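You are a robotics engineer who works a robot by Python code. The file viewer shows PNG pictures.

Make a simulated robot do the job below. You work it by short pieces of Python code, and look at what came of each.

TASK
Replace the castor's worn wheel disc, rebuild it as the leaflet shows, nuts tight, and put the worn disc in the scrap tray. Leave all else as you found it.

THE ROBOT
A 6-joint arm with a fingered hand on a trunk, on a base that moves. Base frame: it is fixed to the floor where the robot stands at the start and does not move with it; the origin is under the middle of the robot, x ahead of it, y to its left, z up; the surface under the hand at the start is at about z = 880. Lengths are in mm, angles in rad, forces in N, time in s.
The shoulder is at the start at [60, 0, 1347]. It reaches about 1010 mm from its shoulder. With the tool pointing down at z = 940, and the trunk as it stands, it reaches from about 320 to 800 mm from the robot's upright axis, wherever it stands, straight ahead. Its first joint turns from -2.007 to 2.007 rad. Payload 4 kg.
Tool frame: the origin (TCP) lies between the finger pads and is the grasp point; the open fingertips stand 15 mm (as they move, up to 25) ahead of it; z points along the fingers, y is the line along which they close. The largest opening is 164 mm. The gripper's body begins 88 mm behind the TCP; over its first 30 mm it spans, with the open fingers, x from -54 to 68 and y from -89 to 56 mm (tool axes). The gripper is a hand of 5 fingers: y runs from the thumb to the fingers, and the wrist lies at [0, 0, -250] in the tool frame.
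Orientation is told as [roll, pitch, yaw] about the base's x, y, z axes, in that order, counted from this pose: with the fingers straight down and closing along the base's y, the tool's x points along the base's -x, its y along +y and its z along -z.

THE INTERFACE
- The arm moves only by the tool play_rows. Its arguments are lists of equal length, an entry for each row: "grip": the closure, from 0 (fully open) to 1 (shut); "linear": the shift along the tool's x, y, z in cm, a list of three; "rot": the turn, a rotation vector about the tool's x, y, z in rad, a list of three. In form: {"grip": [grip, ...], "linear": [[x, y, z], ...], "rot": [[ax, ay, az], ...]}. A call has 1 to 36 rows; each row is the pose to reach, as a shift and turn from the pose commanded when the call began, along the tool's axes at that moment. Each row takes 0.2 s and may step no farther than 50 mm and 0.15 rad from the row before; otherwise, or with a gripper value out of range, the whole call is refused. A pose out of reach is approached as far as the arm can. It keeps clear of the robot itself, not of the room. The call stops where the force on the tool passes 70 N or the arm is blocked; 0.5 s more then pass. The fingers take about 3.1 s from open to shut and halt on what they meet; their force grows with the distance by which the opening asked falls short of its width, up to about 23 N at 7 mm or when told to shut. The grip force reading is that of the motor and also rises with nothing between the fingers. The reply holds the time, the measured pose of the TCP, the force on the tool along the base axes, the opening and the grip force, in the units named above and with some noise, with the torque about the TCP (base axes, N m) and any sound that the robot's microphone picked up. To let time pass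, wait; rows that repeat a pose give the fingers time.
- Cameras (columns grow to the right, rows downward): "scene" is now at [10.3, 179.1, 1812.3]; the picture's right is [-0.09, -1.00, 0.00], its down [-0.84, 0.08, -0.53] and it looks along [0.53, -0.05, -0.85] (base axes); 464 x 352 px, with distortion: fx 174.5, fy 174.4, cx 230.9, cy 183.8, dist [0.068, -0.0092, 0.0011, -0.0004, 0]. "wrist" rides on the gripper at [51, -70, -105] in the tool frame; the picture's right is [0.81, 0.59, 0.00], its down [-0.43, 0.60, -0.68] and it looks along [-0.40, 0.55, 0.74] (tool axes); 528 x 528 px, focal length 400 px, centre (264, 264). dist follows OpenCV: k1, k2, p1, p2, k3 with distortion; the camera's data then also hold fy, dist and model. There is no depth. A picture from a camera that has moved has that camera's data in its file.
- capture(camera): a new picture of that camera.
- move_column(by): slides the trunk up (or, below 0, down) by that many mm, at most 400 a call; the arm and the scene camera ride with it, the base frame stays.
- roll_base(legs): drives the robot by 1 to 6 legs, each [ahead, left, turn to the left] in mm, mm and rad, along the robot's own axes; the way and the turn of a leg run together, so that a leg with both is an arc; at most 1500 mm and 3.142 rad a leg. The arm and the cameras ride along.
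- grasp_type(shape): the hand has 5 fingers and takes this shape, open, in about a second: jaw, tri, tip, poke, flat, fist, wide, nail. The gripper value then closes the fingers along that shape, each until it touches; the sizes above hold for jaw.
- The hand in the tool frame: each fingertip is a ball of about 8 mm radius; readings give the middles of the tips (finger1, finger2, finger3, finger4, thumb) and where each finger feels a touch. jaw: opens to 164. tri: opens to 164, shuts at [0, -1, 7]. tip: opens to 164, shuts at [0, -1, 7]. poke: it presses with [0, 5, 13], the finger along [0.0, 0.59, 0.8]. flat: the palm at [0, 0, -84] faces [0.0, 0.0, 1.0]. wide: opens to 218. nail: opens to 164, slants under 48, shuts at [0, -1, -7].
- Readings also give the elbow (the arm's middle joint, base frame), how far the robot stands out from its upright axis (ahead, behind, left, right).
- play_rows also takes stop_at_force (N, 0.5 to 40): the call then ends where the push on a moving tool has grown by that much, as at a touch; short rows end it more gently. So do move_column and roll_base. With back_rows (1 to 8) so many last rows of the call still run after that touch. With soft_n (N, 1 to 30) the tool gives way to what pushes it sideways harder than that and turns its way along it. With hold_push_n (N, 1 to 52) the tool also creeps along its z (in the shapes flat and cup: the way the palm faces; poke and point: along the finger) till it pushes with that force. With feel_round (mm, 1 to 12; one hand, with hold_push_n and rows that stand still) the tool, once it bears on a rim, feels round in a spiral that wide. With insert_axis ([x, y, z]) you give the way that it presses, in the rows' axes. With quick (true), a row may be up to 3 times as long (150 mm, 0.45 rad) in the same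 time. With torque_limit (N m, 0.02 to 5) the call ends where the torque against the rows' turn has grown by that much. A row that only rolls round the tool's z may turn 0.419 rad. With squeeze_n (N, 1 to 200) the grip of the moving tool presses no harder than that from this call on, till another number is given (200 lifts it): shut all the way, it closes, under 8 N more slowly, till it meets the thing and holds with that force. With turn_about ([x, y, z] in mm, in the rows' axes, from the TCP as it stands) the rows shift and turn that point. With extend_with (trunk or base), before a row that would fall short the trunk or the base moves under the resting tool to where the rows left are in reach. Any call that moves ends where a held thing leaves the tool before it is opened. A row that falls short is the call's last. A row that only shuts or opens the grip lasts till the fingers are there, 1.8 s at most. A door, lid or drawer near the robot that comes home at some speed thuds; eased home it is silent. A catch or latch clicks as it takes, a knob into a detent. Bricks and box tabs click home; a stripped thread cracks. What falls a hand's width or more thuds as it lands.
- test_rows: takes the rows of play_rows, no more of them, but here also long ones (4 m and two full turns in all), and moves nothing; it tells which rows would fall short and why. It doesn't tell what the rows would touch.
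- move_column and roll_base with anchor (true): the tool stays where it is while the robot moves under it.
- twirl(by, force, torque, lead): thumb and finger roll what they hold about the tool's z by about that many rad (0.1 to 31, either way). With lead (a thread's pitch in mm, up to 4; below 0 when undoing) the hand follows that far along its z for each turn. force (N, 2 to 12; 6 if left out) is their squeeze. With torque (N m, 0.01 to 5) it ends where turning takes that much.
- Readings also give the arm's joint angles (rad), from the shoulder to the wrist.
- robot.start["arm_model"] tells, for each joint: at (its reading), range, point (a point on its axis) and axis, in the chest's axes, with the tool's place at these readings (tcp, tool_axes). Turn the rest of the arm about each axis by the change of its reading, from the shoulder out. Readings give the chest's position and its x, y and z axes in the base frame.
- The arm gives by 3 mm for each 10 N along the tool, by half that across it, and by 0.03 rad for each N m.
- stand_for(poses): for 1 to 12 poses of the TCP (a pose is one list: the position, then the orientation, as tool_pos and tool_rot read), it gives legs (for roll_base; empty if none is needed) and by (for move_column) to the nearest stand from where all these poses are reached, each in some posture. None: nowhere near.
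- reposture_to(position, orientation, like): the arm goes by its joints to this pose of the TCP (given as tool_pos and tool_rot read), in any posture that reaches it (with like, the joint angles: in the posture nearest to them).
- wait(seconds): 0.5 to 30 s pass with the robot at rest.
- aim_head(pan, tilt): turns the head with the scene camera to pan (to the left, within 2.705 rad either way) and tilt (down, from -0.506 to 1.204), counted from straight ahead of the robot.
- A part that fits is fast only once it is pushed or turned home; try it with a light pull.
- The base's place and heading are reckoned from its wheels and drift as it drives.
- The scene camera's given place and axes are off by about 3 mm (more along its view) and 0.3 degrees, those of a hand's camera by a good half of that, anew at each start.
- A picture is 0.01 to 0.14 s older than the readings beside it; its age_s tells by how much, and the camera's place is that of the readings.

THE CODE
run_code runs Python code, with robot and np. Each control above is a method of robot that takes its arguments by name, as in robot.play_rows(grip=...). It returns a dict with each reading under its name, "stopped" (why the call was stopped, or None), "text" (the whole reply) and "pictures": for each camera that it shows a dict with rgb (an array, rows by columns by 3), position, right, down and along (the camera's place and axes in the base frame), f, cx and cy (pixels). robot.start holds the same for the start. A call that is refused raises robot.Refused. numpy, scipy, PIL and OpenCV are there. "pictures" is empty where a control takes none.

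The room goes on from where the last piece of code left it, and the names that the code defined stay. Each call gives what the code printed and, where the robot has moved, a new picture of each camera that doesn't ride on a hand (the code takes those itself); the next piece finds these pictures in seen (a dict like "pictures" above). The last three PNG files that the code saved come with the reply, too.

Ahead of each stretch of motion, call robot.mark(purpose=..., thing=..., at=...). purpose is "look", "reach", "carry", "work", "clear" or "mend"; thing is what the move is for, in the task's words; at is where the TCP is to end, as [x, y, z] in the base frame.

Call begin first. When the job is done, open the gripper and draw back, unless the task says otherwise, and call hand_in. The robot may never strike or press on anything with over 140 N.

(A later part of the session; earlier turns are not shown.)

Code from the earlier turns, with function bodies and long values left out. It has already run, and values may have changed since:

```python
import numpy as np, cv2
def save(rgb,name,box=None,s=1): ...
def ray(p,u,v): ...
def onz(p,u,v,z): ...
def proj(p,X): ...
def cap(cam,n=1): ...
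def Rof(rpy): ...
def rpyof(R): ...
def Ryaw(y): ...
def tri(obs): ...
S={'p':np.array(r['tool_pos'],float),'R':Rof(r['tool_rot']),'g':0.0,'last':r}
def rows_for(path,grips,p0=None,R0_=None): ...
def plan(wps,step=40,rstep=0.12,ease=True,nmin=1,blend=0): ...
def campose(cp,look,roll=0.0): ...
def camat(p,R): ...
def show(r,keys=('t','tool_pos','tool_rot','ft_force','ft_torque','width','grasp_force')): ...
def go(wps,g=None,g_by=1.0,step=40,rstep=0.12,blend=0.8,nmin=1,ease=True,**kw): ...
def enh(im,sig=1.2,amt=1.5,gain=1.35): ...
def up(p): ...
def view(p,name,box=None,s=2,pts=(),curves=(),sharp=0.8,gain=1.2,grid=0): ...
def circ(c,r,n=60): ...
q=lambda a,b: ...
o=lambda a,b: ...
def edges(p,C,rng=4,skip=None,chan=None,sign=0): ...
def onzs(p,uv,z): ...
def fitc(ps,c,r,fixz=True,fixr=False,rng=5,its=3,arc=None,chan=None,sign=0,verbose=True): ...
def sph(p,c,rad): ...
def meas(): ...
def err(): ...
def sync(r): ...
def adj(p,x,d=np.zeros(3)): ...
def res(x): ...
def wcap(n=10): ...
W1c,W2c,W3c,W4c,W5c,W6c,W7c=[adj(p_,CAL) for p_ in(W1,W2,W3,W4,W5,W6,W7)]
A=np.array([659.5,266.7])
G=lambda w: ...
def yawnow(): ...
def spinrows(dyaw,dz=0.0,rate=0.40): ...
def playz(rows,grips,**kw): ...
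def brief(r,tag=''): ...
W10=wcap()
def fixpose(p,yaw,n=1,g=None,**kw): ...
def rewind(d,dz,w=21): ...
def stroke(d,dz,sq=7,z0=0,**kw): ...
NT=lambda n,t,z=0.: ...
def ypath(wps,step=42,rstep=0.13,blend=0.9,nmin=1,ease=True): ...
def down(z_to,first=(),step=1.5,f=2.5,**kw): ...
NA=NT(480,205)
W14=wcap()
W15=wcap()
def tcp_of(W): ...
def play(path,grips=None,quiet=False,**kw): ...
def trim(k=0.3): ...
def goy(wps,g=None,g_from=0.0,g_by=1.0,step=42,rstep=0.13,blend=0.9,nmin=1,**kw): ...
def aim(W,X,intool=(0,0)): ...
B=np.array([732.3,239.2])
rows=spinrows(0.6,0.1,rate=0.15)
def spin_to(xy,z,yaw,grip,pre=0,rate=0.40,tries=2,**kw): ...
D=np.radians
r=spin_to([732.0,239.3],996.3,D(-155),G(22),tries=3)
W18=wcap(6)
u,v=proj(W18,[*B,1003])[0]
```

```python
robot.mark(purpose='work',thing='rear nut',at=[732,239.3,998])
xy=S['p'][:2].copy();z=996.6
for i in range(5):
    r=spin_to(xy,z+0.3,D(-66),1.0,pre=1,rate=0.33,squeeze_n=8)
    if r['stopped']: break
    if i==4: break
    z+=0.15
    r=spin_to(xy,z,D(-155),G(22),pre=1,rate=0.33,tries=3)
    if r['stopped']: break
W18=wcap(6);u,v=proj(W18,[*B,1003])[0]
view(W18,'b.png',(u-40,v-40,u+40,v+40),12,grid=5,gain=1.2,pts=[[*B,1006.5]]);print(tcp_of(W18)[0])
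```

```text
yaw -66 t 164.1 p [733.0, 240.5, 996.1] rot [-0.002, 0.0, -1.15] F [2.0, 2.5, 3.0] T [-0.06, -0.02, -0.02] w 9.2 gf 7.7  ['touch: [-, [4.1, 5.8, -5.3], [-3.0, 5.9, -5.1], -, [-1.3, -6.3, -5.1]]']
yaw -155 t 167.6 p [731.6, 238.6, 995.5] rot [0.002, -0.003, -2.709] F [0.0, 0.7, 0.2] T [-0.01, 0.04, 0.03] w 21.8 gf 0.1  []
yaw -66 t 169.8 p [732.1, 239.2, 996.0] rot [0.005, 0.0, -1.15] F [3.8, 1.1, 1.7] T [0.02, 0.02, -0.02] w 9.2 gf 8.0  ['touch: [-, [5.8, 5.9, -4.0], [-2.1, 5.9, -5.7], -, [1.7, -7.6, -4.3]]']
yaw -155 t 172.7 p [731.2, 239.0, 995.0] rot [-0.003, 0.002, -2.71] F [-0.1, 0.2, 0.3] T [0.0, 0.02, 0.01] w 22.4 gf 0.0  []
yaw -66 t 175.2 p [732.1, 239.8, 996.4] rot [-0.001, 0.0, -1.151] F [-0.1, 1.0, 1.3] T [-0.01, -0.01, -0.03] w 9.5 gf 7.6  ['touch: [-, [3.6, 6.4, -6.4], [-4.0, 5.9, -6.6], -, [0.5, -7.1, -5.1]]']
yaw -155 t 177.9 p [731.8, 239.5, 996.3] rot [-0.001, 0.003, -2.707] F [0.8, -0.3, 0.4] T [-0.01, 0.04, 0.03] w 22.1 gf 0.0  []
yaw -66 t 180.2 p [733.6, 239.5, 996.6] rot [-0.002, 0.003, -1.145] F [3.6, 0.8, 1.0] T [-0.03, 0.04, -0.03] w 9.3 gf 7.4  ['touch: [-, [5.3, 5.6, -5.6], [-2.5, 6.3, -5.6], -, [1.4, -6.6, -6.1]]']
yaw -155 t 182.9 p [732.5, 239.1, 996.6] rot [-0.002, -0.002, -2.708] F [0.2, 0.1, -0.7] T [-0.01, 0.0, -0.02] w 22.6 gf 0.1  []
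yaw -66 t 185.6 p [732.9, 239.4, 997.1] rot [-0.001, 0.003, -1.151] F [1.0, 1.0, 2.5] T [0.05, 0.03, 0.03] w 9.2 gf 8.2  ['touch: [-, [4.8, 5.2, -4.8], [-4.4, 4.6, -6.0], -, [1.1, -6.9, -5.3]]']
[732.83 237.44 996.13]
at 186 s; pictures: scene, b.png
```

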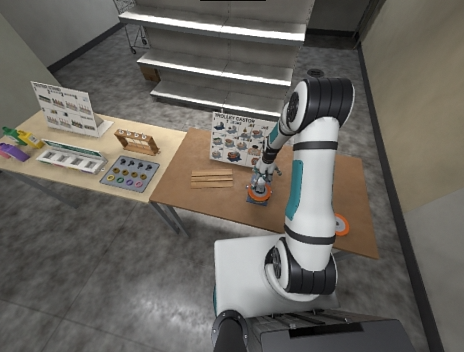

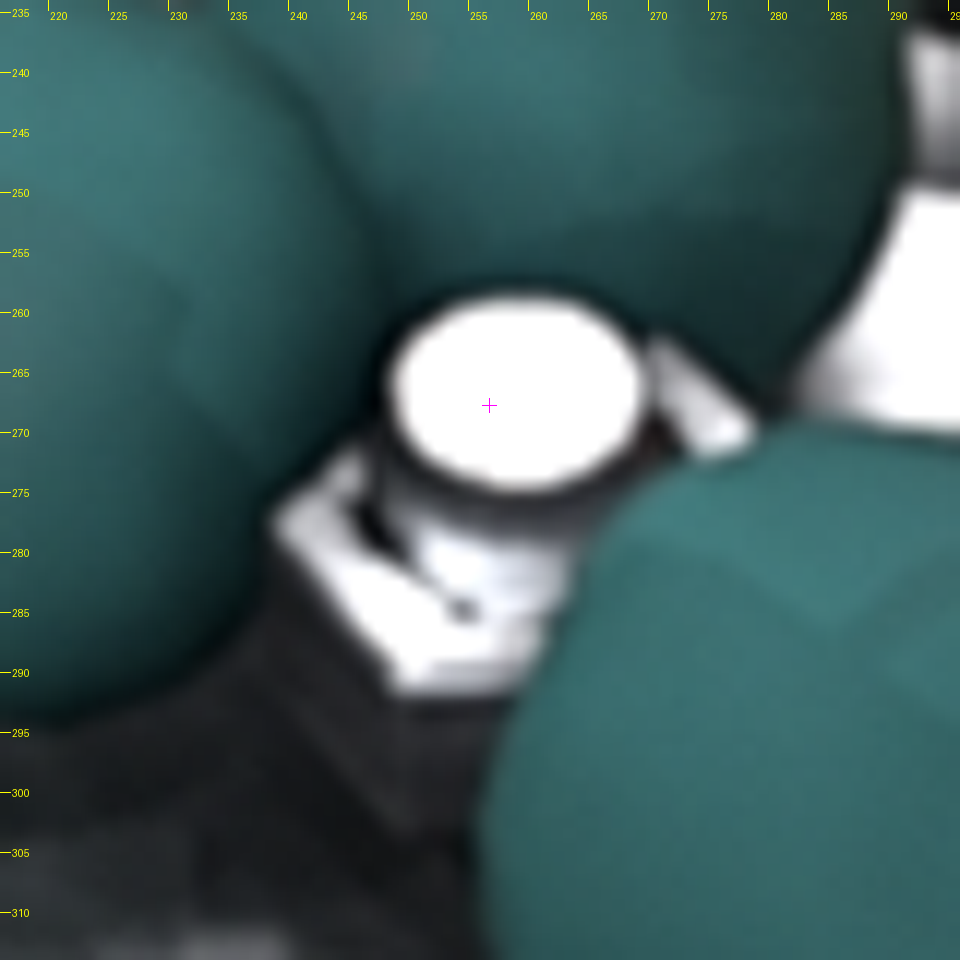

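```python
robot.mark(purpose='work',thing='rear nut',at=[732,239.3,1012])
y=yawnow()
r=play([(S['p'],S['R']),(np.array([*xy,1012.]),Ryaw(y-0.13)),(np.array([*xy,1030.]),Ryaw(y-0.26))],[G(22),G(28),G(45)])
r=robot.grasp_type(shape='tip');S['g']=0;S['last']=r
r=spin_to(xy,1024,D(-250),G(23),rate=0.25)
W19=wcap(6);u,v=proj(W19,[*B,1003])[0]
view(W19,'b.png',(u-40,v-40,u+40,v+40),12,grid=5,gain=1.2,pts=[[*B,1006.5]]);print(tcp_of(W19)[0],r['fingertips'])
```

```text
cmd [ 732.   239.3 1030. ] t 187.4 p [731.5, 237.5, 1028.8] rot [-0.003, 0.0, -1.409] F [-0.4, 0.4, -0.1] T [0.02, 0.03, -0.03] w 46.1 gf 0.1  []
yaw -250 t 191.5 p [731.3, 238.3, 1022.9] rot [0.003, 0.001, 1.915] F [0.3, 0.5, -0.4] T [0.0, 0.0, -0.01] w 25.6 gf 7.8  []
[ 731.82  238.15 1022.11] [[110.4, -36.0, -7.9], [9.0, 11.8, 3.5], [-9.7, 12.3, 3.7], [-109.9, -35.6, -8.7], [0.6, -16.2, 3.4]]
at 192 s; pictures: scene, b.png
```

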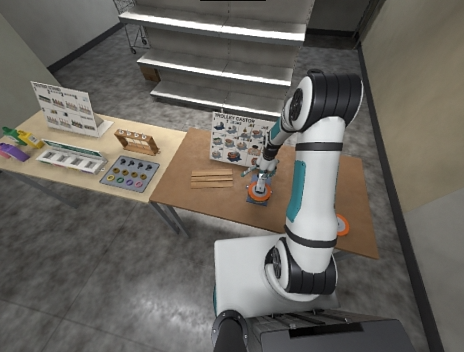

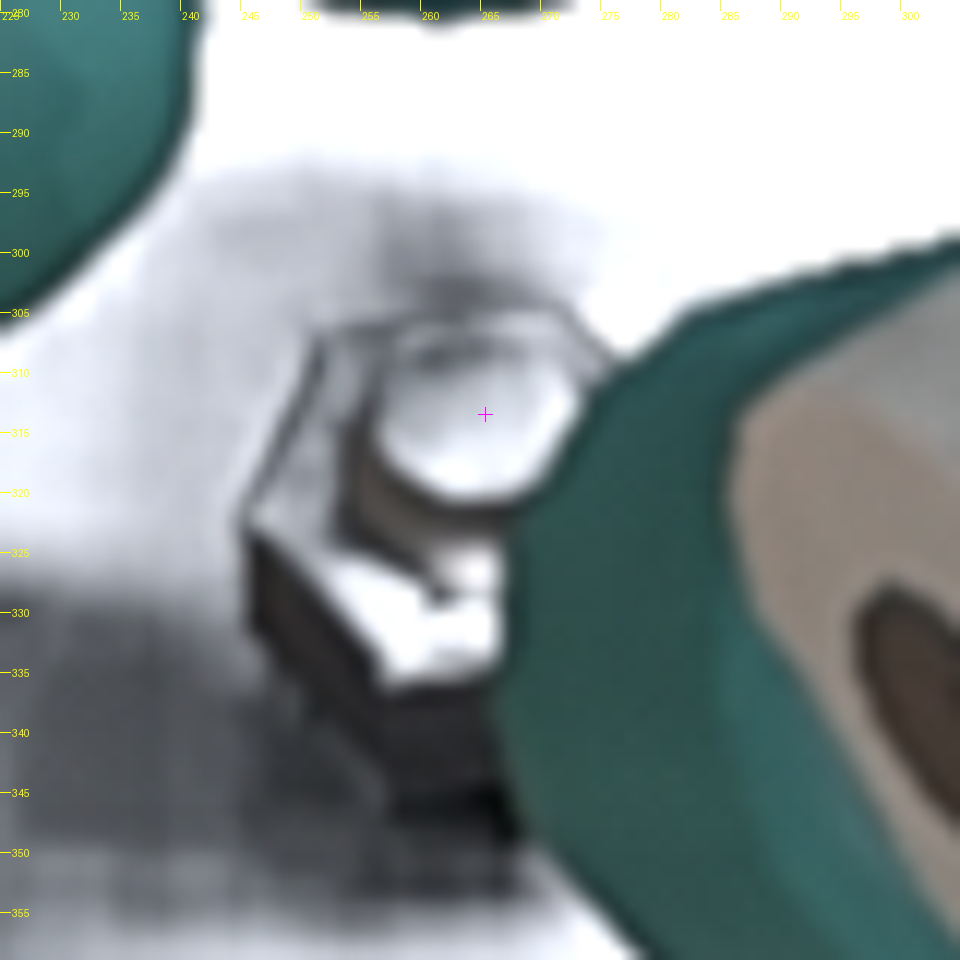

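```python
r=play([(np.array([*xy,z]),S['R']) for z in (1020,1016.5,1014.2,1012.9)],G(24),stop_at_force=2.5);print(r['fingertips'])
z=S['p'][2]
for i in range(2):
    r=spin_to(xy,z+1.0,D(50),1.0,pre=1,squeeze_n=5.5);print(r['fingertips'])
    if r['stopped']: break
    z+=0.3
    r=spin_to(xy,z,D(-250),G(23),pre=1,tries=3)
    if r['stopped']: break
W19=wcap(6);u,v=proj(W19,[*B,1003])[0]
view(W19,'b.png',(u-40,v-40,u+40,v+40),12,grid=5,gain=1.0,pts=[[*B,1006.5]]);print(tcp_of(W19)[0],r['fingertips'])
```

```text
cmd [ 732.   239.3 1012.9] t 192.7 p [733.1, 240.3, 1012.0] rot [0.002, 0.001, 1.919] F [-0.2, 0.5, 0.7] T [0.01, 0.02, 0.01] w 23.7 gf 0.0  []
[[113.5, -37.4, -9.9], [11.5, 14.8, 5.7], [-11.6, 15.7, 6.3], [-113.5, -36.2, -10.7], [0.4, -20.1, 6.7]]
yaw 50 t 197.1 p [731.9, 239.5, 1014.7] rot [0.002, -0.004, 0.868] F [-0.8, 1.8, 8.6] T [0.08, 0.01, -0.02] w 8.1 gf 5.6  ['touch: [-, [2.8, 6.8, 12.2], [-5.9, 5.0, 11.7], -, [-0.3, -6.0, 12.2]]']
[[90.7, -28.7, 3.9], [3.7, 7.5, 5.2], [-7.1, 5.6, 4.8], [-91.2, -29.2, 4.2], [0.5, -6.9, 4.3]]
yaw -250 t 201.7 p [731.9, 239.1, 1012.0] rot [0.003, 0.001, 1.915] F [-0.5, 0.8, -0.8] T [-0.01, -0.02, -0.01] w 22.6 gf 0.0  []
yaw 50 t 205.9 p [734.0, 241.3, 1014.6] rot [0.001, -0.001, 0.878] F [-0.8, 3.3, 8.6] T [0.03, 0.04, 0.0] w 7.3 gf 4.5  ['touch: [-, [4.5, 5.0, 11.5], [-4.7, 5.0, 11.0], -, [-0.6, -8.1, 12.2]]']
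[[103.0, -34.4, -1.7], [6.0, 9.3, 5.4], [-6.9, 6.1, 5.1], [-103.0, -32.7, -1.8], [1.1, -7.0, 4.4]]
yaw -250 t 211.0 p [731.0, 239.0, 1012.8] rot [0.002, 0.001, 1.919] F [-0.2, 0.5, 0.0] T [-0.02, 0.02, 0.02] w 23.2 gf 0.1  []
[ 732.53  238.65 1011.57] [[110.6, -36.4, -9.2], [11.6, 14.9, 6.2], [-11.6, 16.4, 5.3], [-113.0, -36.8, -11.9], [0.0, -20.2, 7.0]]
at 211 s; pictures: scene, b.png
```

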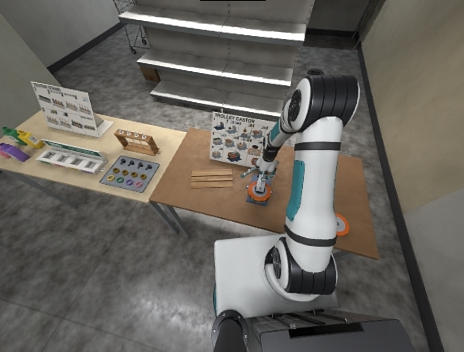

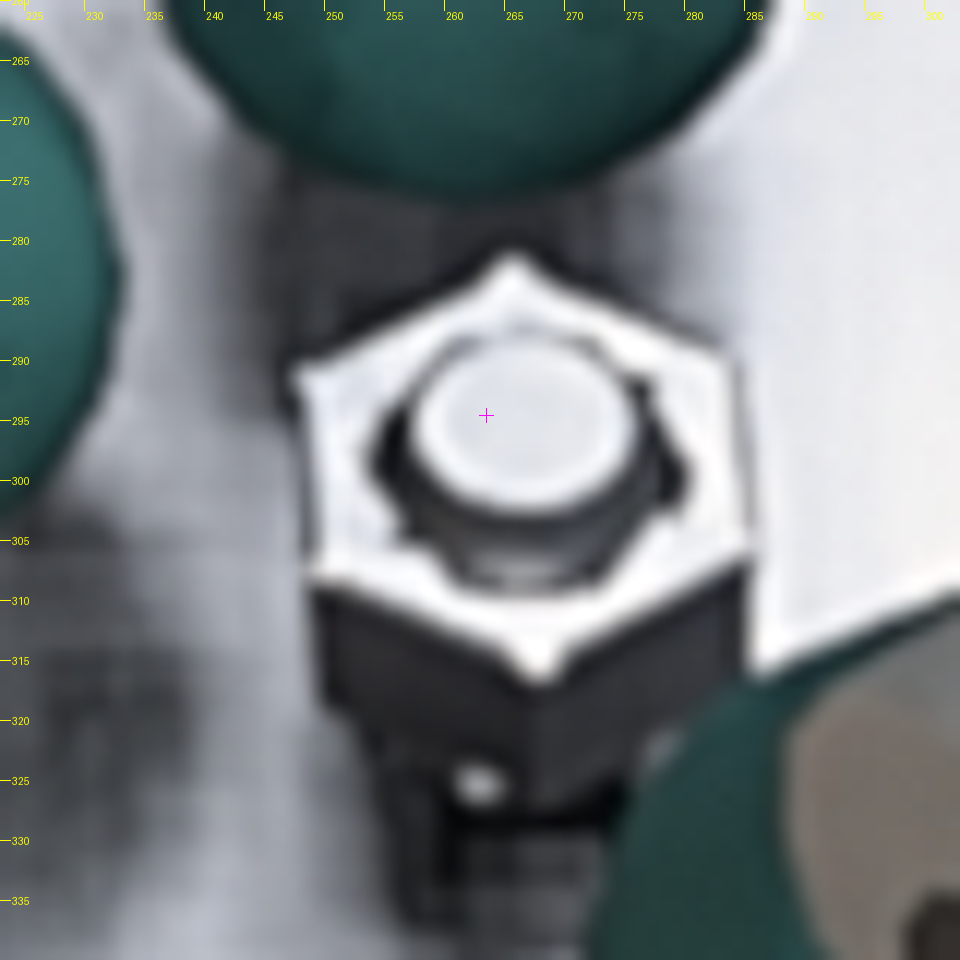

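```python
r=spin_to(xy,z+0.6,D(50),1.0,pre=1,squeeze_n=5.5)
if not r['stopped']:
    r=spin_to(xy,z,D(-130),G(23),pre=1,tries=3)
if not r['stopped']:
    r=spin_to(xy,z+0.7,D(20),1.0,pre=1,squeeze_n=6)
if not r['stopped']:
    r=play([(S['p']+[0,0,dz],S['R']) for dz in (1,2,3.5,5,7,10,14,18)],1.0,stop_at_force=5)
W19=wcap(6);u,v=proj(W19,[*B,1012])[0]
view(W19,'b.png',(u-60,v-60,u+60,v+60),8,grid=10,gain=1.0,pts=[[*B,1006.5]]);print(tcp_of(W19)[0],r['fingertips'])
```

```text
yaw 50 t 215.0 p [732.2, 237.9, 1012.7] rot [0.002, 0.002, 0.88] F [-2.5, -0.8, 3.2] T [0.01, -0.02, 0.0] w 9.1 gf 5.1  ['touch: [-, [1.9, 5.6, 7.5], [-5.5, 6.4, 7.2], -, [-2.0, -6.8, 7.0]]']
yaw -130 t 219.1 p [731.8, 240.3, 1013.4] rot [-0.002, 0.0, -2.273] F [0.4, -1.2, -0.6] T [0.01, -0.05, 0.0] w 22.0 gf 0.0  []
yaw 20 t 222.2 p [732.0, 239.2, 1013.4] rot [0.002, -0.001, 0.356] F [1.8, 2.0, -0.7] T [-0.01, -0.02, -0.03] w 10.3 gf 6.3  ['touch: [-, [3.5, 5.4, 7.6], [-3.7, 4.6, 6.9], -, [0.6, -6.9, 7.0]]']
cmd [ 731.9  239.8 1020.1] t 223.9 p [731.9, 239.8, 1020.1] rot [0.004, 0.0, 0.348] F [0.2, 2.1, 5.4] T [0.05, -0.01, 0.0] w 2.0 gf 1.1 stopped in row 6: the held thing left the tool; the commanded pose is now the measured one ['touch: [-, -, [-3.6, 5.8, 12.6], -, -]']
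[ 732.77  238.13 1020.46] [[111.6, -36.1, -10.2], [8.3, 10.0, 7.3], [-5.5, 7.2, 6.6], [-111.9, -36.0, -9.6], [0.0, -7.4, 6.7]]
at 224 s; pictures: scene, b.png
```

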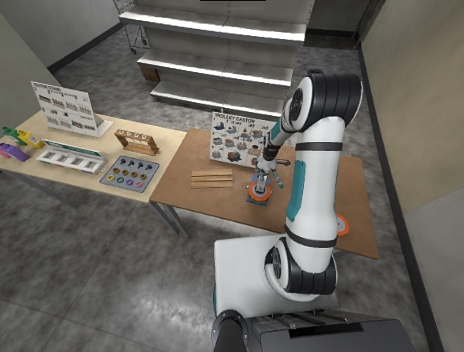

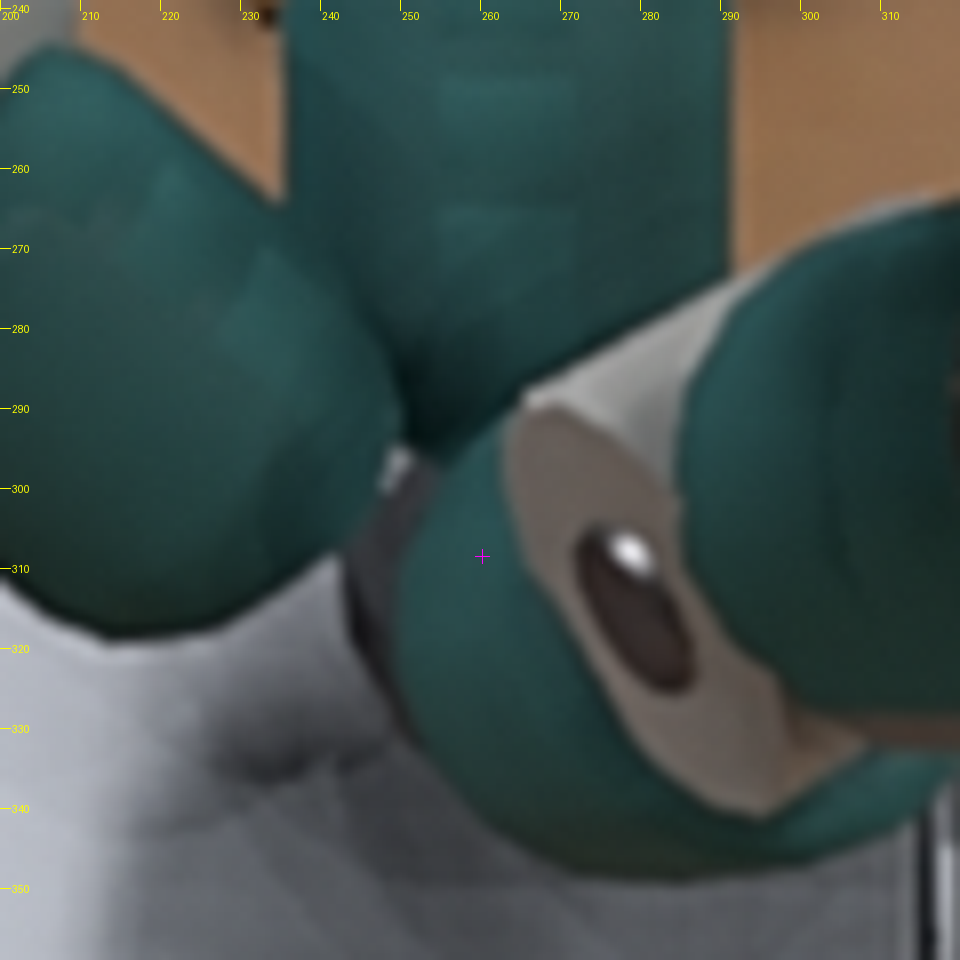

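```python
robot.mark(purpose='mend',thing='rear nut',at=[732,239.3,1013])
r=playz([(0,0)],[G(25)]);brief(r)
W19=wcap(6);u,v=proj(W19,[*B,1005])[0]
view(W19,'b.png',(u-40,v-40,u+40,v+40),12,grid=5,gain=1.3,pts=[[*B,1006.5]]);print(tcp_of(W19)[0],r['fingertips'])
```

```text
t 225.4 p [731.8, 239.4, 1020.2] rot [0.002, 0.001, 0.348] F [0.7, 0.1, 0.1] T [0.02, 0.01, -0.03] w 25.1 gf 0.1  []
[ 732.76  237.64 1020.57] [[111.6, -36.1, -10.2], [11.9, 16.8, 7.2], [-12.3, 16.3, 7.0], [-113.1, -36.2, -11.0], [-1.0, -19.4, 6.3]]
at 225 s; pictures: scene, b.png
```

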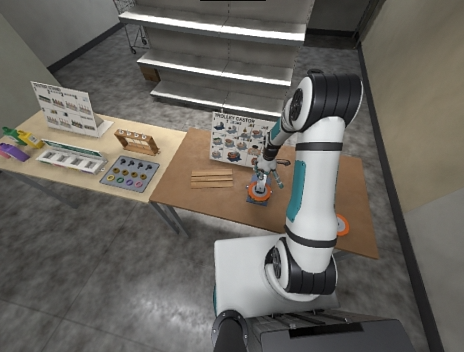

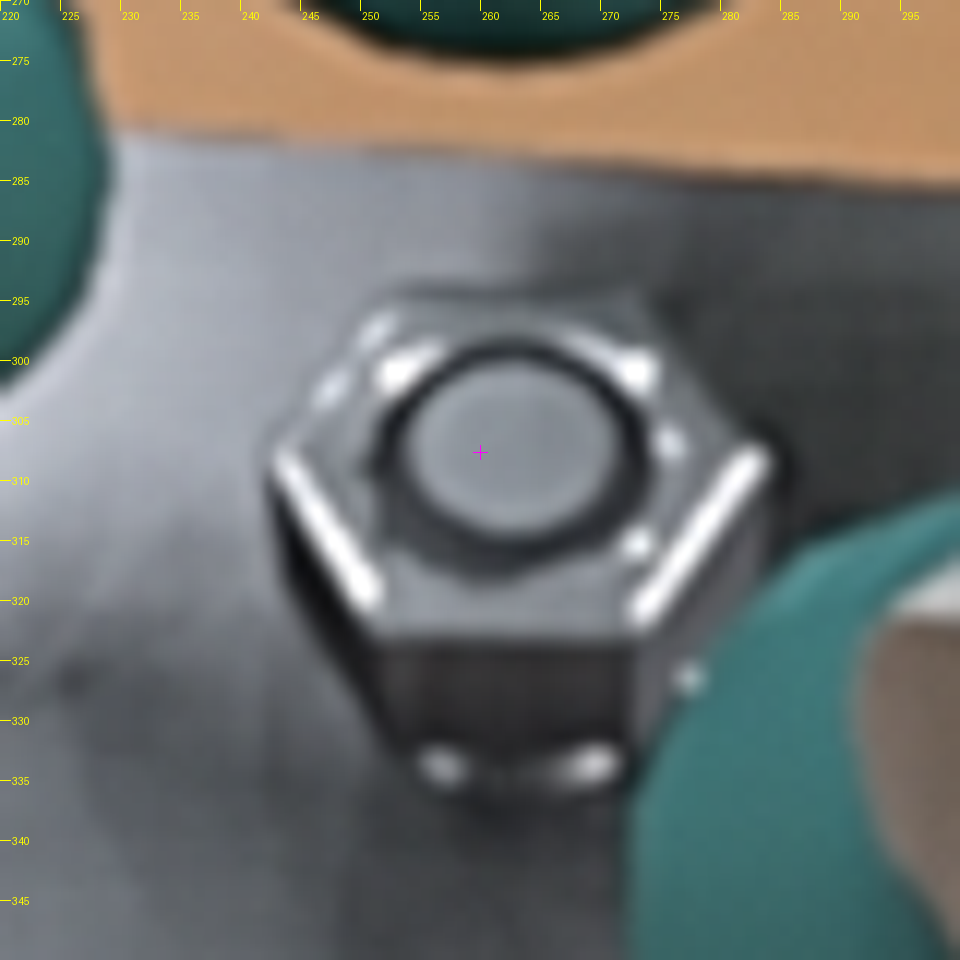

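```python
S['p']=np.array([732.0,239.3,1020.8])
r=spin_to([732.1,239.2],1012.6,D(-250),G(23),tries=3)
robot.mark(purpose='work',thing='rear nut',at=[732,239.3,1032])
if not r['stopped']: r=spin_to([732.1,239.2],1014.2,D(-10),1.0,pre=1,squeeze_n=7)
if not r['stopped']:
    y=yawnow();r=play([(S['p']+[0,0,dz],Ryaw(y+0.06*(i+1))) for i,dz in enumerate((1,2,3.5,5,7,10,14,18))],1.0,stop_at_force=5)
W19=wcap(6);u,v=proj(W19,[*B,1012])[0]
view(W19,'b.png',(u-60,v-60,u+60,v+60),8,grid=10,gain=1.0,pts=[[*B,1006.5]]);print(tcp_of(W19)[0],r['fingertips'])
```

```text
yaw -250 t 229.1 p [732.4, 239.2, 1010.7] rot [0.004, 0.003, 1.917] F [0.9, 0.7, 2.8] T [-0.04, -0.03, 0.02] w 22.8 gf 0.0  ['touch: [-, [9.3, 14.7, 16.5], -, -, [-1.3, -20.9, 15.5]]']
yaw -10 t 232.1 p [732.2, 239.6, 1011.9] rot [-0.002, 0.0, -0.169] F [2.4, 2.1, -1.1] T [0.02, -0.04, 0.02] w 7.5 gf 6.8  ['touch: [-, [3.8, 6.2, 7.4], [-3.2, 6.3, 5.6], -, [1.1, -7.4, 7.4]]']
cmd [ 732.1  239.2 1032.2] t 234.1 p [730.2, 238.1, 1031.3] rot [-0.005, 0.005, 0.312] F [0.1, 0.1, -0.6] T [0.0, 0.0, 0.0] w 7.3 gf 4.7  ['touch: [-, [4.3, 4.5, 7.0], [-1.4, 5.3, 6.7], -, [1.7, -8.0, 7.0]]']
[ 732.    240.02 1029.65] [[93.1, -30.2, 2.7], [5.9, 9.7, 6.1], [-5.4, 9.5, 5.6], [-92.9, -30.4, 2.9], [0.5, -12.1, 6.5]]
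at 234 s; pictures: scene, b.png
```

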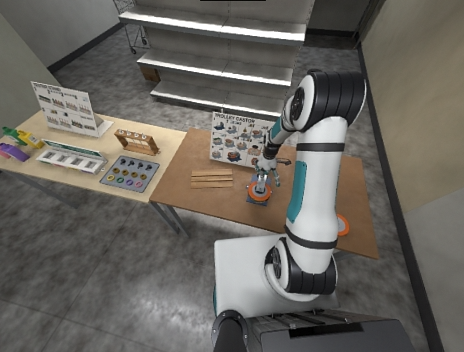

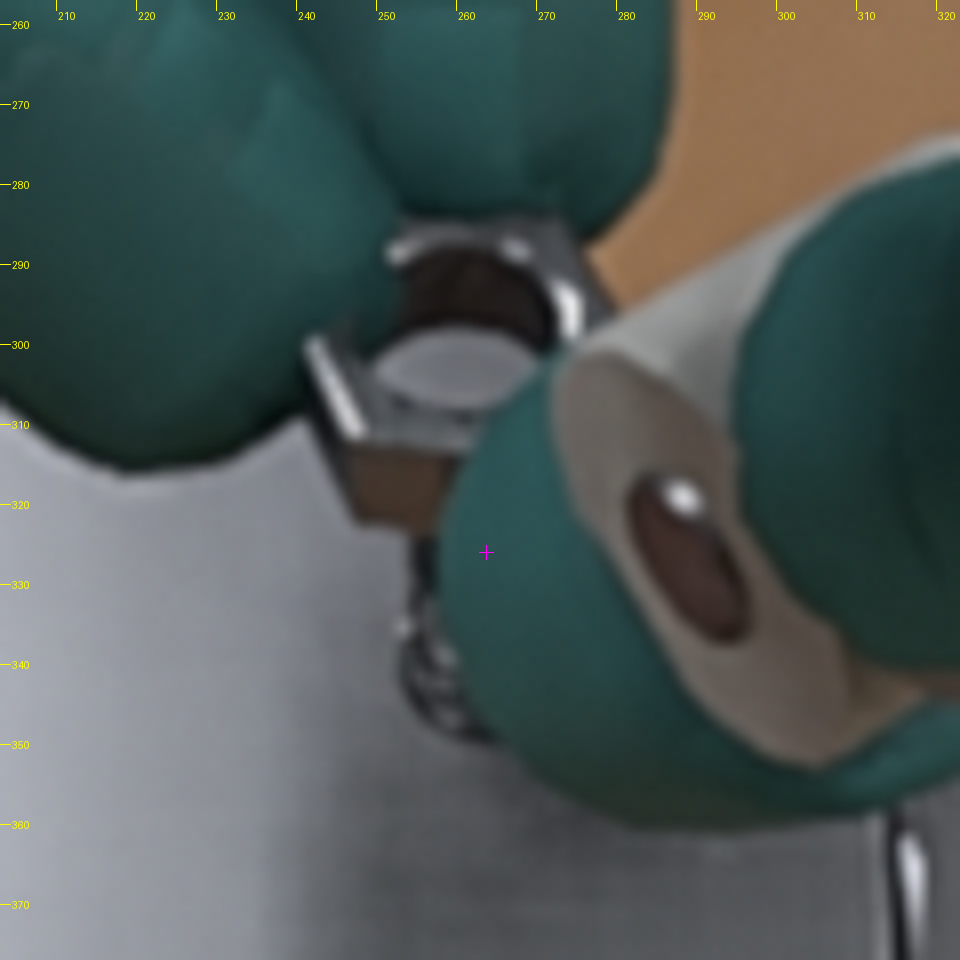

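```python
NB=NT(485,262);print(NB)
robot.mark(purpose='carry',thing='rear nut',at=[NB[0],NB[1],896])
p0=S['p'].copy();mid=NT(540,262,1030)
r=goy([(p0+(mid-p0)*[.5,.5,0]+[0,0,8],0.4),(mid,0.5),(NB+[0,0,975],0.55),(NB+[0,0,908],0.55)])
r=down(892,first=(904,901,899),f=2)
robot.mark(purpose='clear',thing='rear nut',at=[NB[0],NB[1],915])
r=playz([(0,0),(-0.6,0),(-1.8,0)],[G(26)]*3);brief(r)
WB=wcap(6);view(WB,'a.png',None,2,grid=50,pts=[NB+[0,0,886.5],NA+[0,0,886.5]])
```

```text
[545.2   82.13   0.  ]
cmd [545.2   82.13 908.  ] t 237.2 p [543.5, 80.0, 906.8] rot [-0.002, 0.006, 0.552] F [0.0, -0.6, -0.4] T [0.0, 0.03, 0.0] w 7.6 gf 5.0  ['touch: [-, [5.1, 5.0, 7.8], [-2.2, 5.2, 5.3], -, [2.0, -7.4, 6.1]]']
cmd [545.2   82.13 896.1 ] t 238.9 p [544.0, 80.8, 896.1] rot [-0.002, 0.006, 0.552] F [-0.6, -0.3, 0.1] T [0.03, 0.02, -0.01] w 8.1 gf 4.5 stopped in row 6: the force on the tool changed by as much as was asked; the commanded pose now lies on the row's line, as far along as the tool got ['touch: [-, [4.8, 4.9, 7.2], [-1.2, 5.8, 5.8], -, [2.2, -8.3, 6.8]]']
 t 240.9 p [544.6, 82.3, 913.4] rot [-0.002, 0.006, 0.552] F [-0.7, 0.3, -0.2] T [0.0, -0.02, -0.02] w 26.0 gf 0.1  []
at 241 s; pictures: scene, a.png
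```

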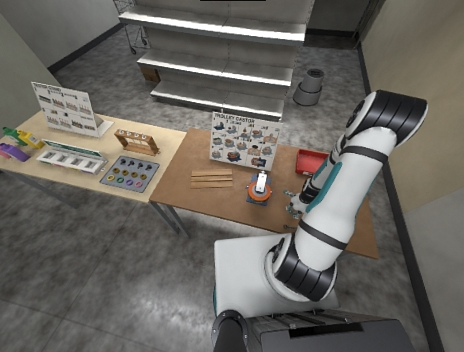

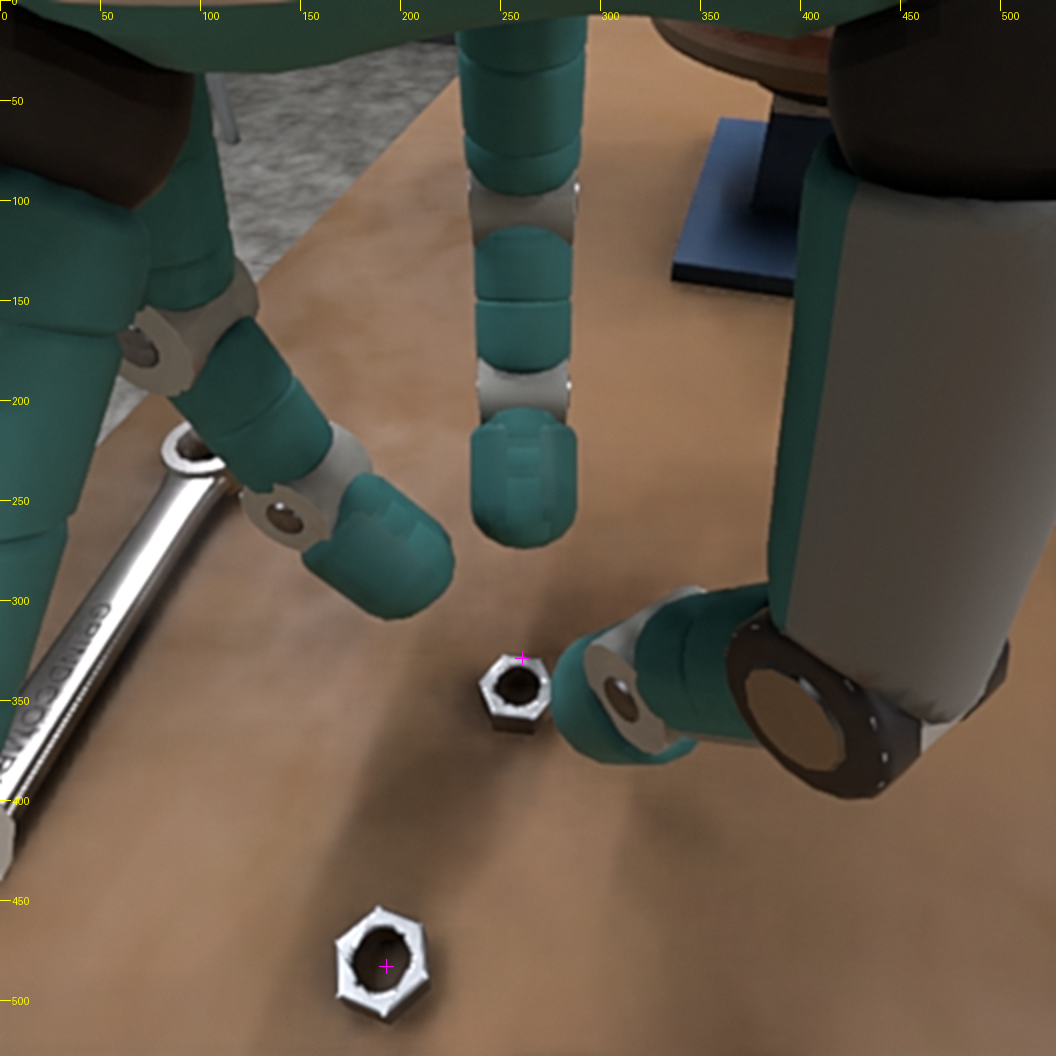

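```python
view(W1c,'a.png',(128,120,286,232),9,grid=10,gain=1.3)
view(W6c,'b.png',(280,60,410,235),7,grid=10,gain=1.0)
W14c=W14
view(W14,'c.png',(90,300,330,528),5,grid=20,gain=1.4)
```

```text
at 241 s; pictures: a.png, b.png, c.png
```

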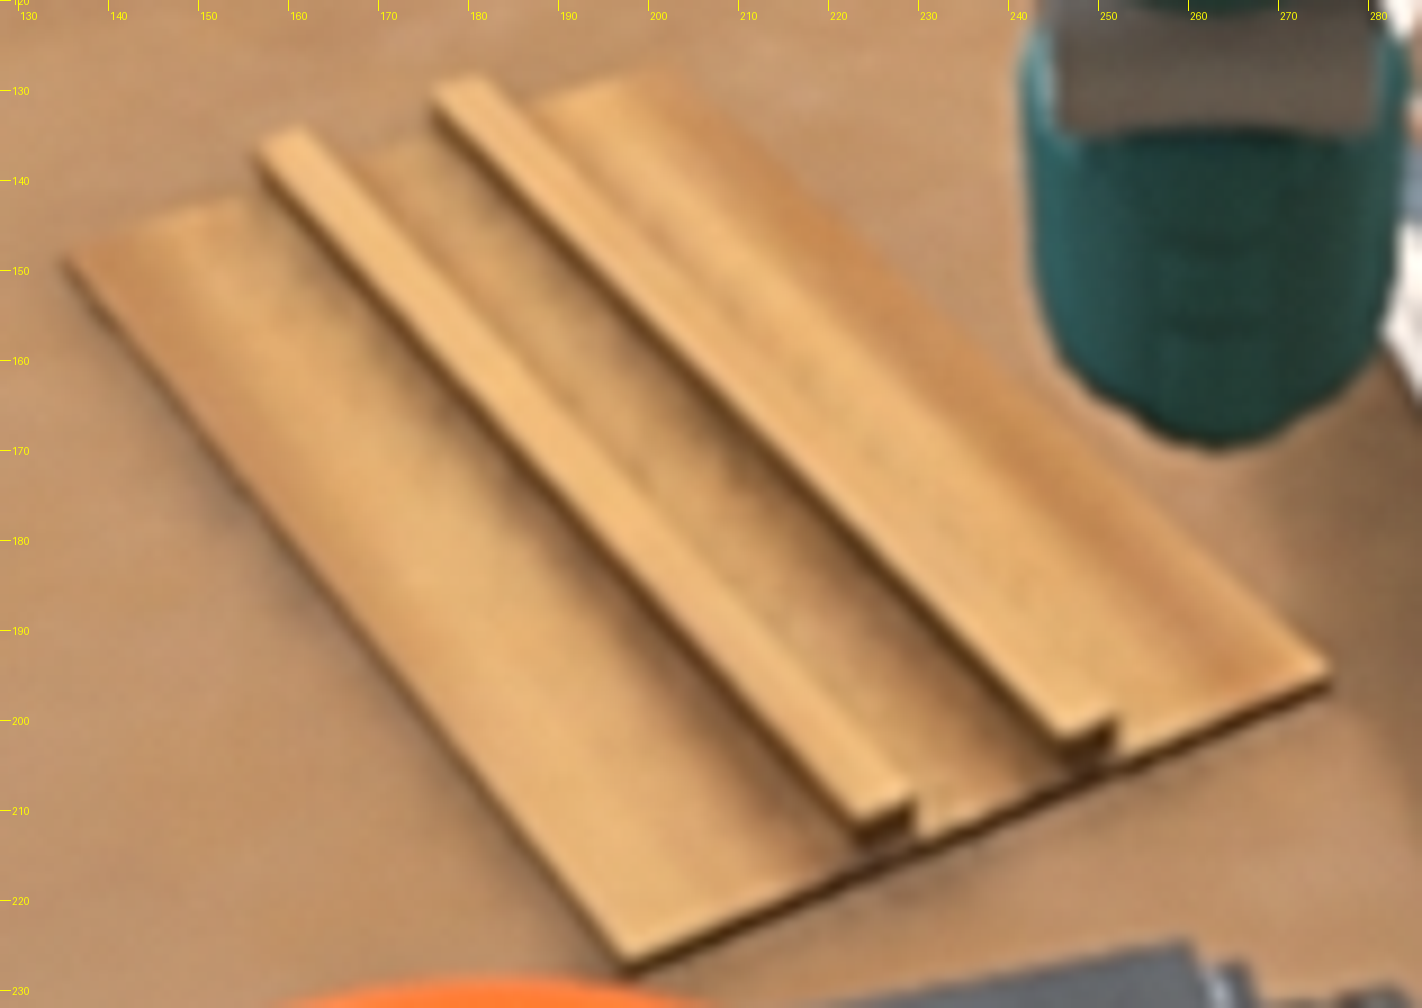

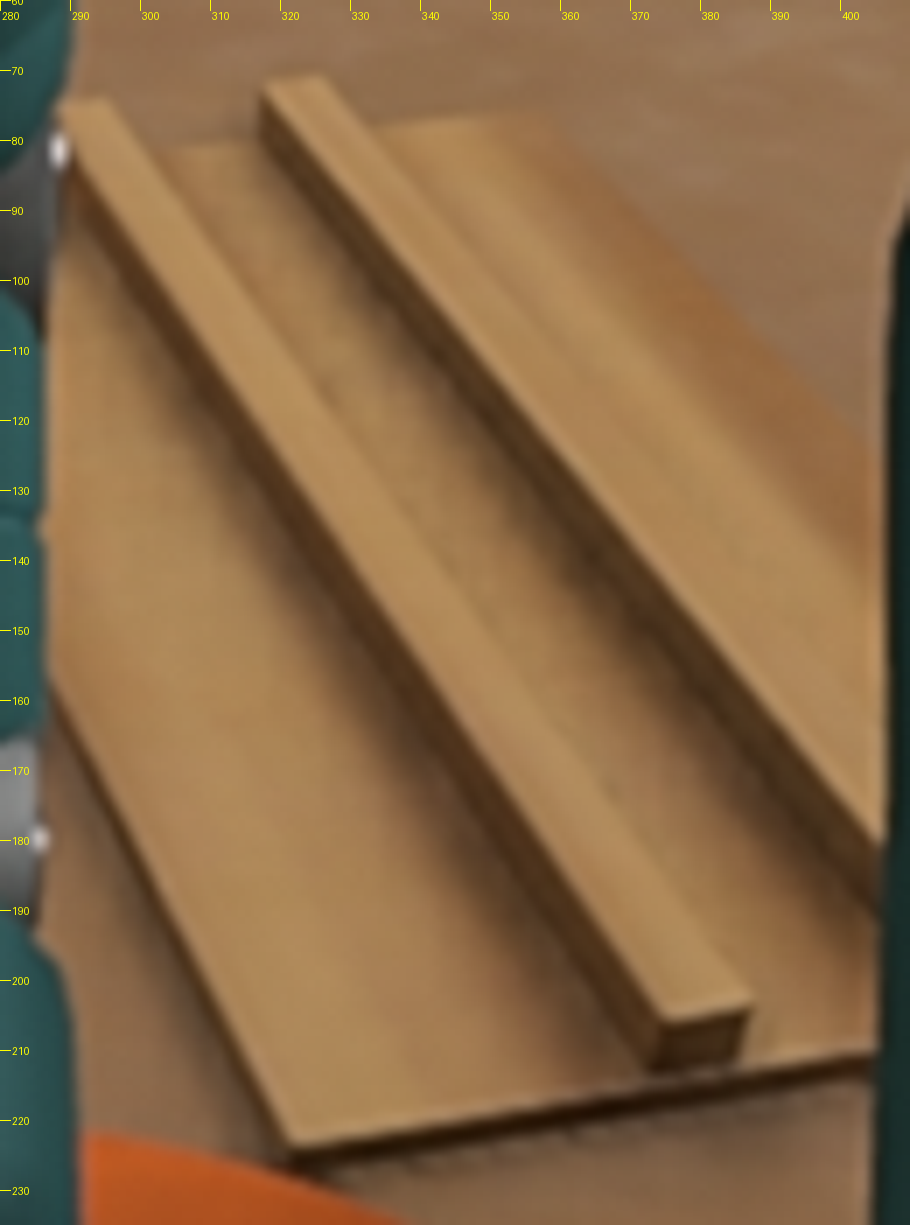

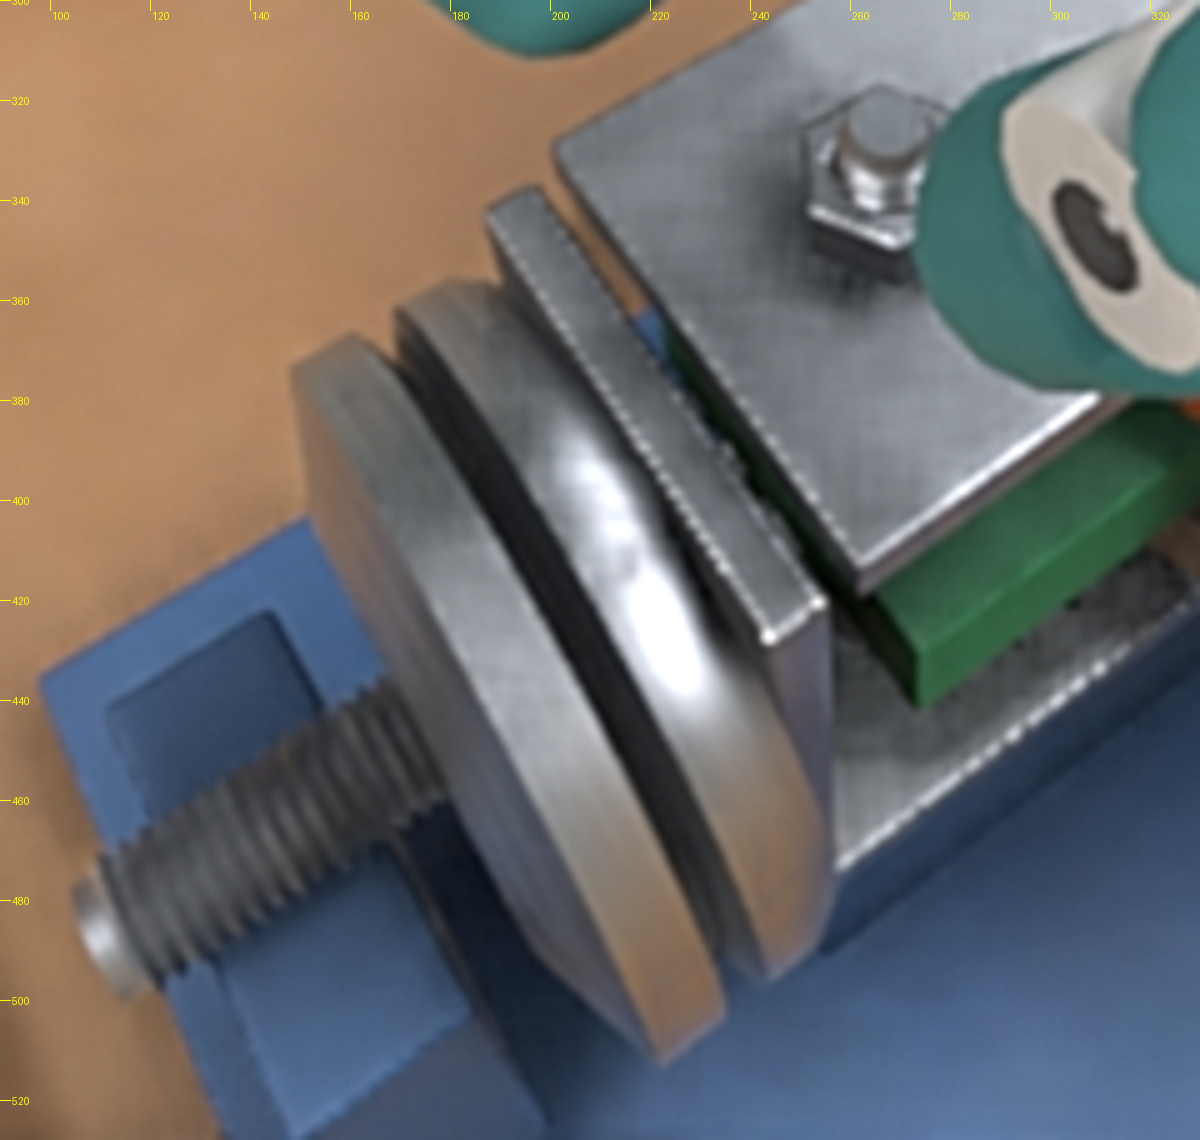

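```python
a=lambda x,y:(W1c,128+x/9,120+y/9);b=lambda x,y:(W6c,280+x/7,60+y/7)
for nm,o1,o2 in (('board near-left top',a(627,962),b(293,1143)),('rail1 near left top',a(856,823),b(665,1020)),('rail1 near right top',a(916,797),b(753,1003)),('rail2 far left top',a(430,90),b(260,84)),('rail1 far right top',a(302,126),b(103,96))):
    print(nm,tri([o1,o2]))
for z in (884,):
    print('board',[onz(*a(x,y),z)[:2] for x,y in((627,962),(1331,665),(64,252),(672,62))])
for z in (894,896):
    print('rails',z,[onz(*a(x,y),z)[:2] for x,y in((856,823),(916,797),(1062,738),(1118,713),(255,145),(302,126),(430,90),(480,73))])
    print('W6',[onz(*b(x,y),z)[:2] for x,y in((665,1020),(753,1003),(260,84),(322,75))])
print('W6 board',onz(*b(293,1143),884),onz(*b(650,1070),884),onz(*b(738,1058),884))
ua=(B-A)/np.linalg.norm(B-A);ut=np.array([-ua[1],ua[0]]);print(ua,np.degrees(np.arctan2(ua[1],ua[0])))
loc=lambda X:np.array([(X[:2]-A)@ua,(X[:2]-A)@ut,X[2]])
c=lambda x,y:(W14,90+x/5,300+y/5)
print('plate far',loc(onz(*c(552,150),994.3)),loc(onz(*c(862,570),994.3)),'crown',loc(onz(*c(540,185),994.3)),loc(onz(*c(770,638),994.3)))
print('plate near',loc(onz(W3c,113+496/6,201+1290/6,994.3)),loc(onz(W3c,113+1006/6,201+1131/6,994.3)))
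print('green',tri([c(918,655),(W1c,105+955/6,210+372/6),(W15,436/2,778/2)]))
print('green bottom',tri([c(920,708),(W1c,105+953/6,210+422/6),(W15,438/2,808/2)]))
for W_ in (W3c,W10,W6c):
    for z in (990.3,): fitc([W_],[*A,z],28,rng=5,chan=(1,1,1),sign=1,arc=[(-100,100)])
for W_ in (W3c,W10,W6c): fitc([W_],[*A,972],63,rng=6,chan=(1,0,-1),sign=-1)
```

```text
board near-left top (array([745.56, 391.41, 896.33]), [array([-0.2, -1.2]), array([-0.2,  2.3])])
rail1 near left top (array([786.78, 387.19, 907.34]), [array([-0.4, -1.1]), array([0.2, 2.2])])
rail1 near right top (array([800.  , 390.24, 904.22]), [array([-0.4, -1.1]), array([0.2, 2.1])])
rail2 far left top (array([838.92, 634.29, 906.33]), [array([-0.1, -0. ]), array([ 0.1, -0. ])])
rail1 far right top (array([810.55, 634.63, 907.62]), [array([-0., -0.]), array([ 0.1, -0. ])])
board [array([750.02, 401.76]), array([891.18, 396.11]), array([763.83, 658.74]), array([903.24, 651.61])]
rails 894 [array([793.54, 398.86]), array([805.28, 398.61]), array([833.92, 397.04]), array([845.54, 396.96]), array([807.96, 656.83]), array([819.25, 657.96]), array([847.72, 655.26]), array([859.62, 655.27])]
W6 [array([798.04, 403.39]), array([809.48, 403.19]), array([851.37, 662.26]), array([863.62, 662.62])]
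rails 896 [array([792.41, 396.75]), array([804.08, 396.5 ]), array([832.58, 394.94]), array([844.14, 394.86]), array([806.75, 653.4 ]), array([817.98, 654.53]), array([846.31, 651.83]), array([858.15, 651.85])]
W6 [array([796.51, 401.32]), array([807.84, 401.12]), array([849.34, 657.74]), array([861.47, 658.1 ])]
W6 board [753.2  406.13 884.  ] [799.55 405.78 884.  ] [810.81 404.69 884.  ]
[ 0.94 -0.35] -20.6939201936733
plate far [ 97.36 -19.56 994.3 ] [ 96.28  24.41 994.3 ] crown [ 99.82 -17.12 994.3 ] [104.31  24.68 994.3 ]
plate near [-18.65  22.42 994.3 ] [-18.79 -22.12 994.3 ]
green (array([749.67, 243.37, 934.32]), [array([-21.6,   3.8]), array([-5.1, -3.2]), array([8.2, 6.5])])
green bottom (array([749.7 , 243.87, 918.83]), [array([-20.7,   4.6]), array([-4.8, -3.2]), array([9.1, 5.9])])
circle [657.79 267.9  990.3 ] r 28.92 n 67 inl 65 med 0.08
circle [660.37 265.85 990.3 ] r 28.40 n 20 inl 19 med 0.07
circle [657.47 267.06 990.3 ] r 27.17 n 38 inl 36 med 0.17
circle [659.88 266.71 972.  ] r 63.95 n 105 inl 102 med 0.17
circle [659.62 267.35 972.  ] r 63.80 n 66 inl 65 med 0.11
circle [660.38 267.24 972.  ] r 65.02 n 79 inl 76 med 0.07
at 241 s; pictures: none, as the robot has not moved
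```

```python
yP=np.arctan2(ua[1],ua[0])
PL=A+ua*44+ut*3.3
robot.mark(purpose='reach',thing='top plate',at=[PL[0],PL[1],999])
p0=S['p'].copy()
r=goy([(p0+[5,5,70],0.5),(np.array([600,130,1045.]),0.2),(np.array([*PL,1045.]),yP),(np.array([*PL,1024.]),yP)],g=G(64),g_from=0.15,g_by=0.8)
print(r['fingertips'])
def plate_outline(z=994.3,o=None,u=None):
    o=A if o is None else o;u=ua if u is None else u;w=np.array([-u[1],u[0]])
    c=[(-19,-22),(97,-22),(97,22),(-19,22)];out=[]
    for (a0,b0),(a1,b1) in zip(c,c[1:]+c[:1]):
        for s in np.linspace(0,1,25): out.append([*(o+u*(a0+(a1-a0)*s)+w*(b0+(b1-b0)*s)),z])
    return np.array(out)
W20=wcap(6);view(W20,'a.png',(100,180,460,480),4,grid=20,gain=1.3,pts=[[*A,1006.5],[*B,1006.5]],curves=[plate_outline()]);print(tcp_of(W20)[0])
```

```text
cmd [ 701.83  254.24 1024.  ] t 243.9 p [702.2, 254.2, 1022.2] rot [-0.005, -0.002, -0.358] F [-0.1, 0.5, 0.4] T [0.0, -0.02, 0.0] w 64.9 gf 0.0  []
[[113.2, -37.0, -11.1], [23.4, 32.6, 6.1], [-24.0, 32.6, 6.4], [-112.7, -37.0, -10.6], [-0.7, -38.7, 6.6]]
[ 700.6   253.62 1022.51]
at 244 s; pictures: scene, a.png
```

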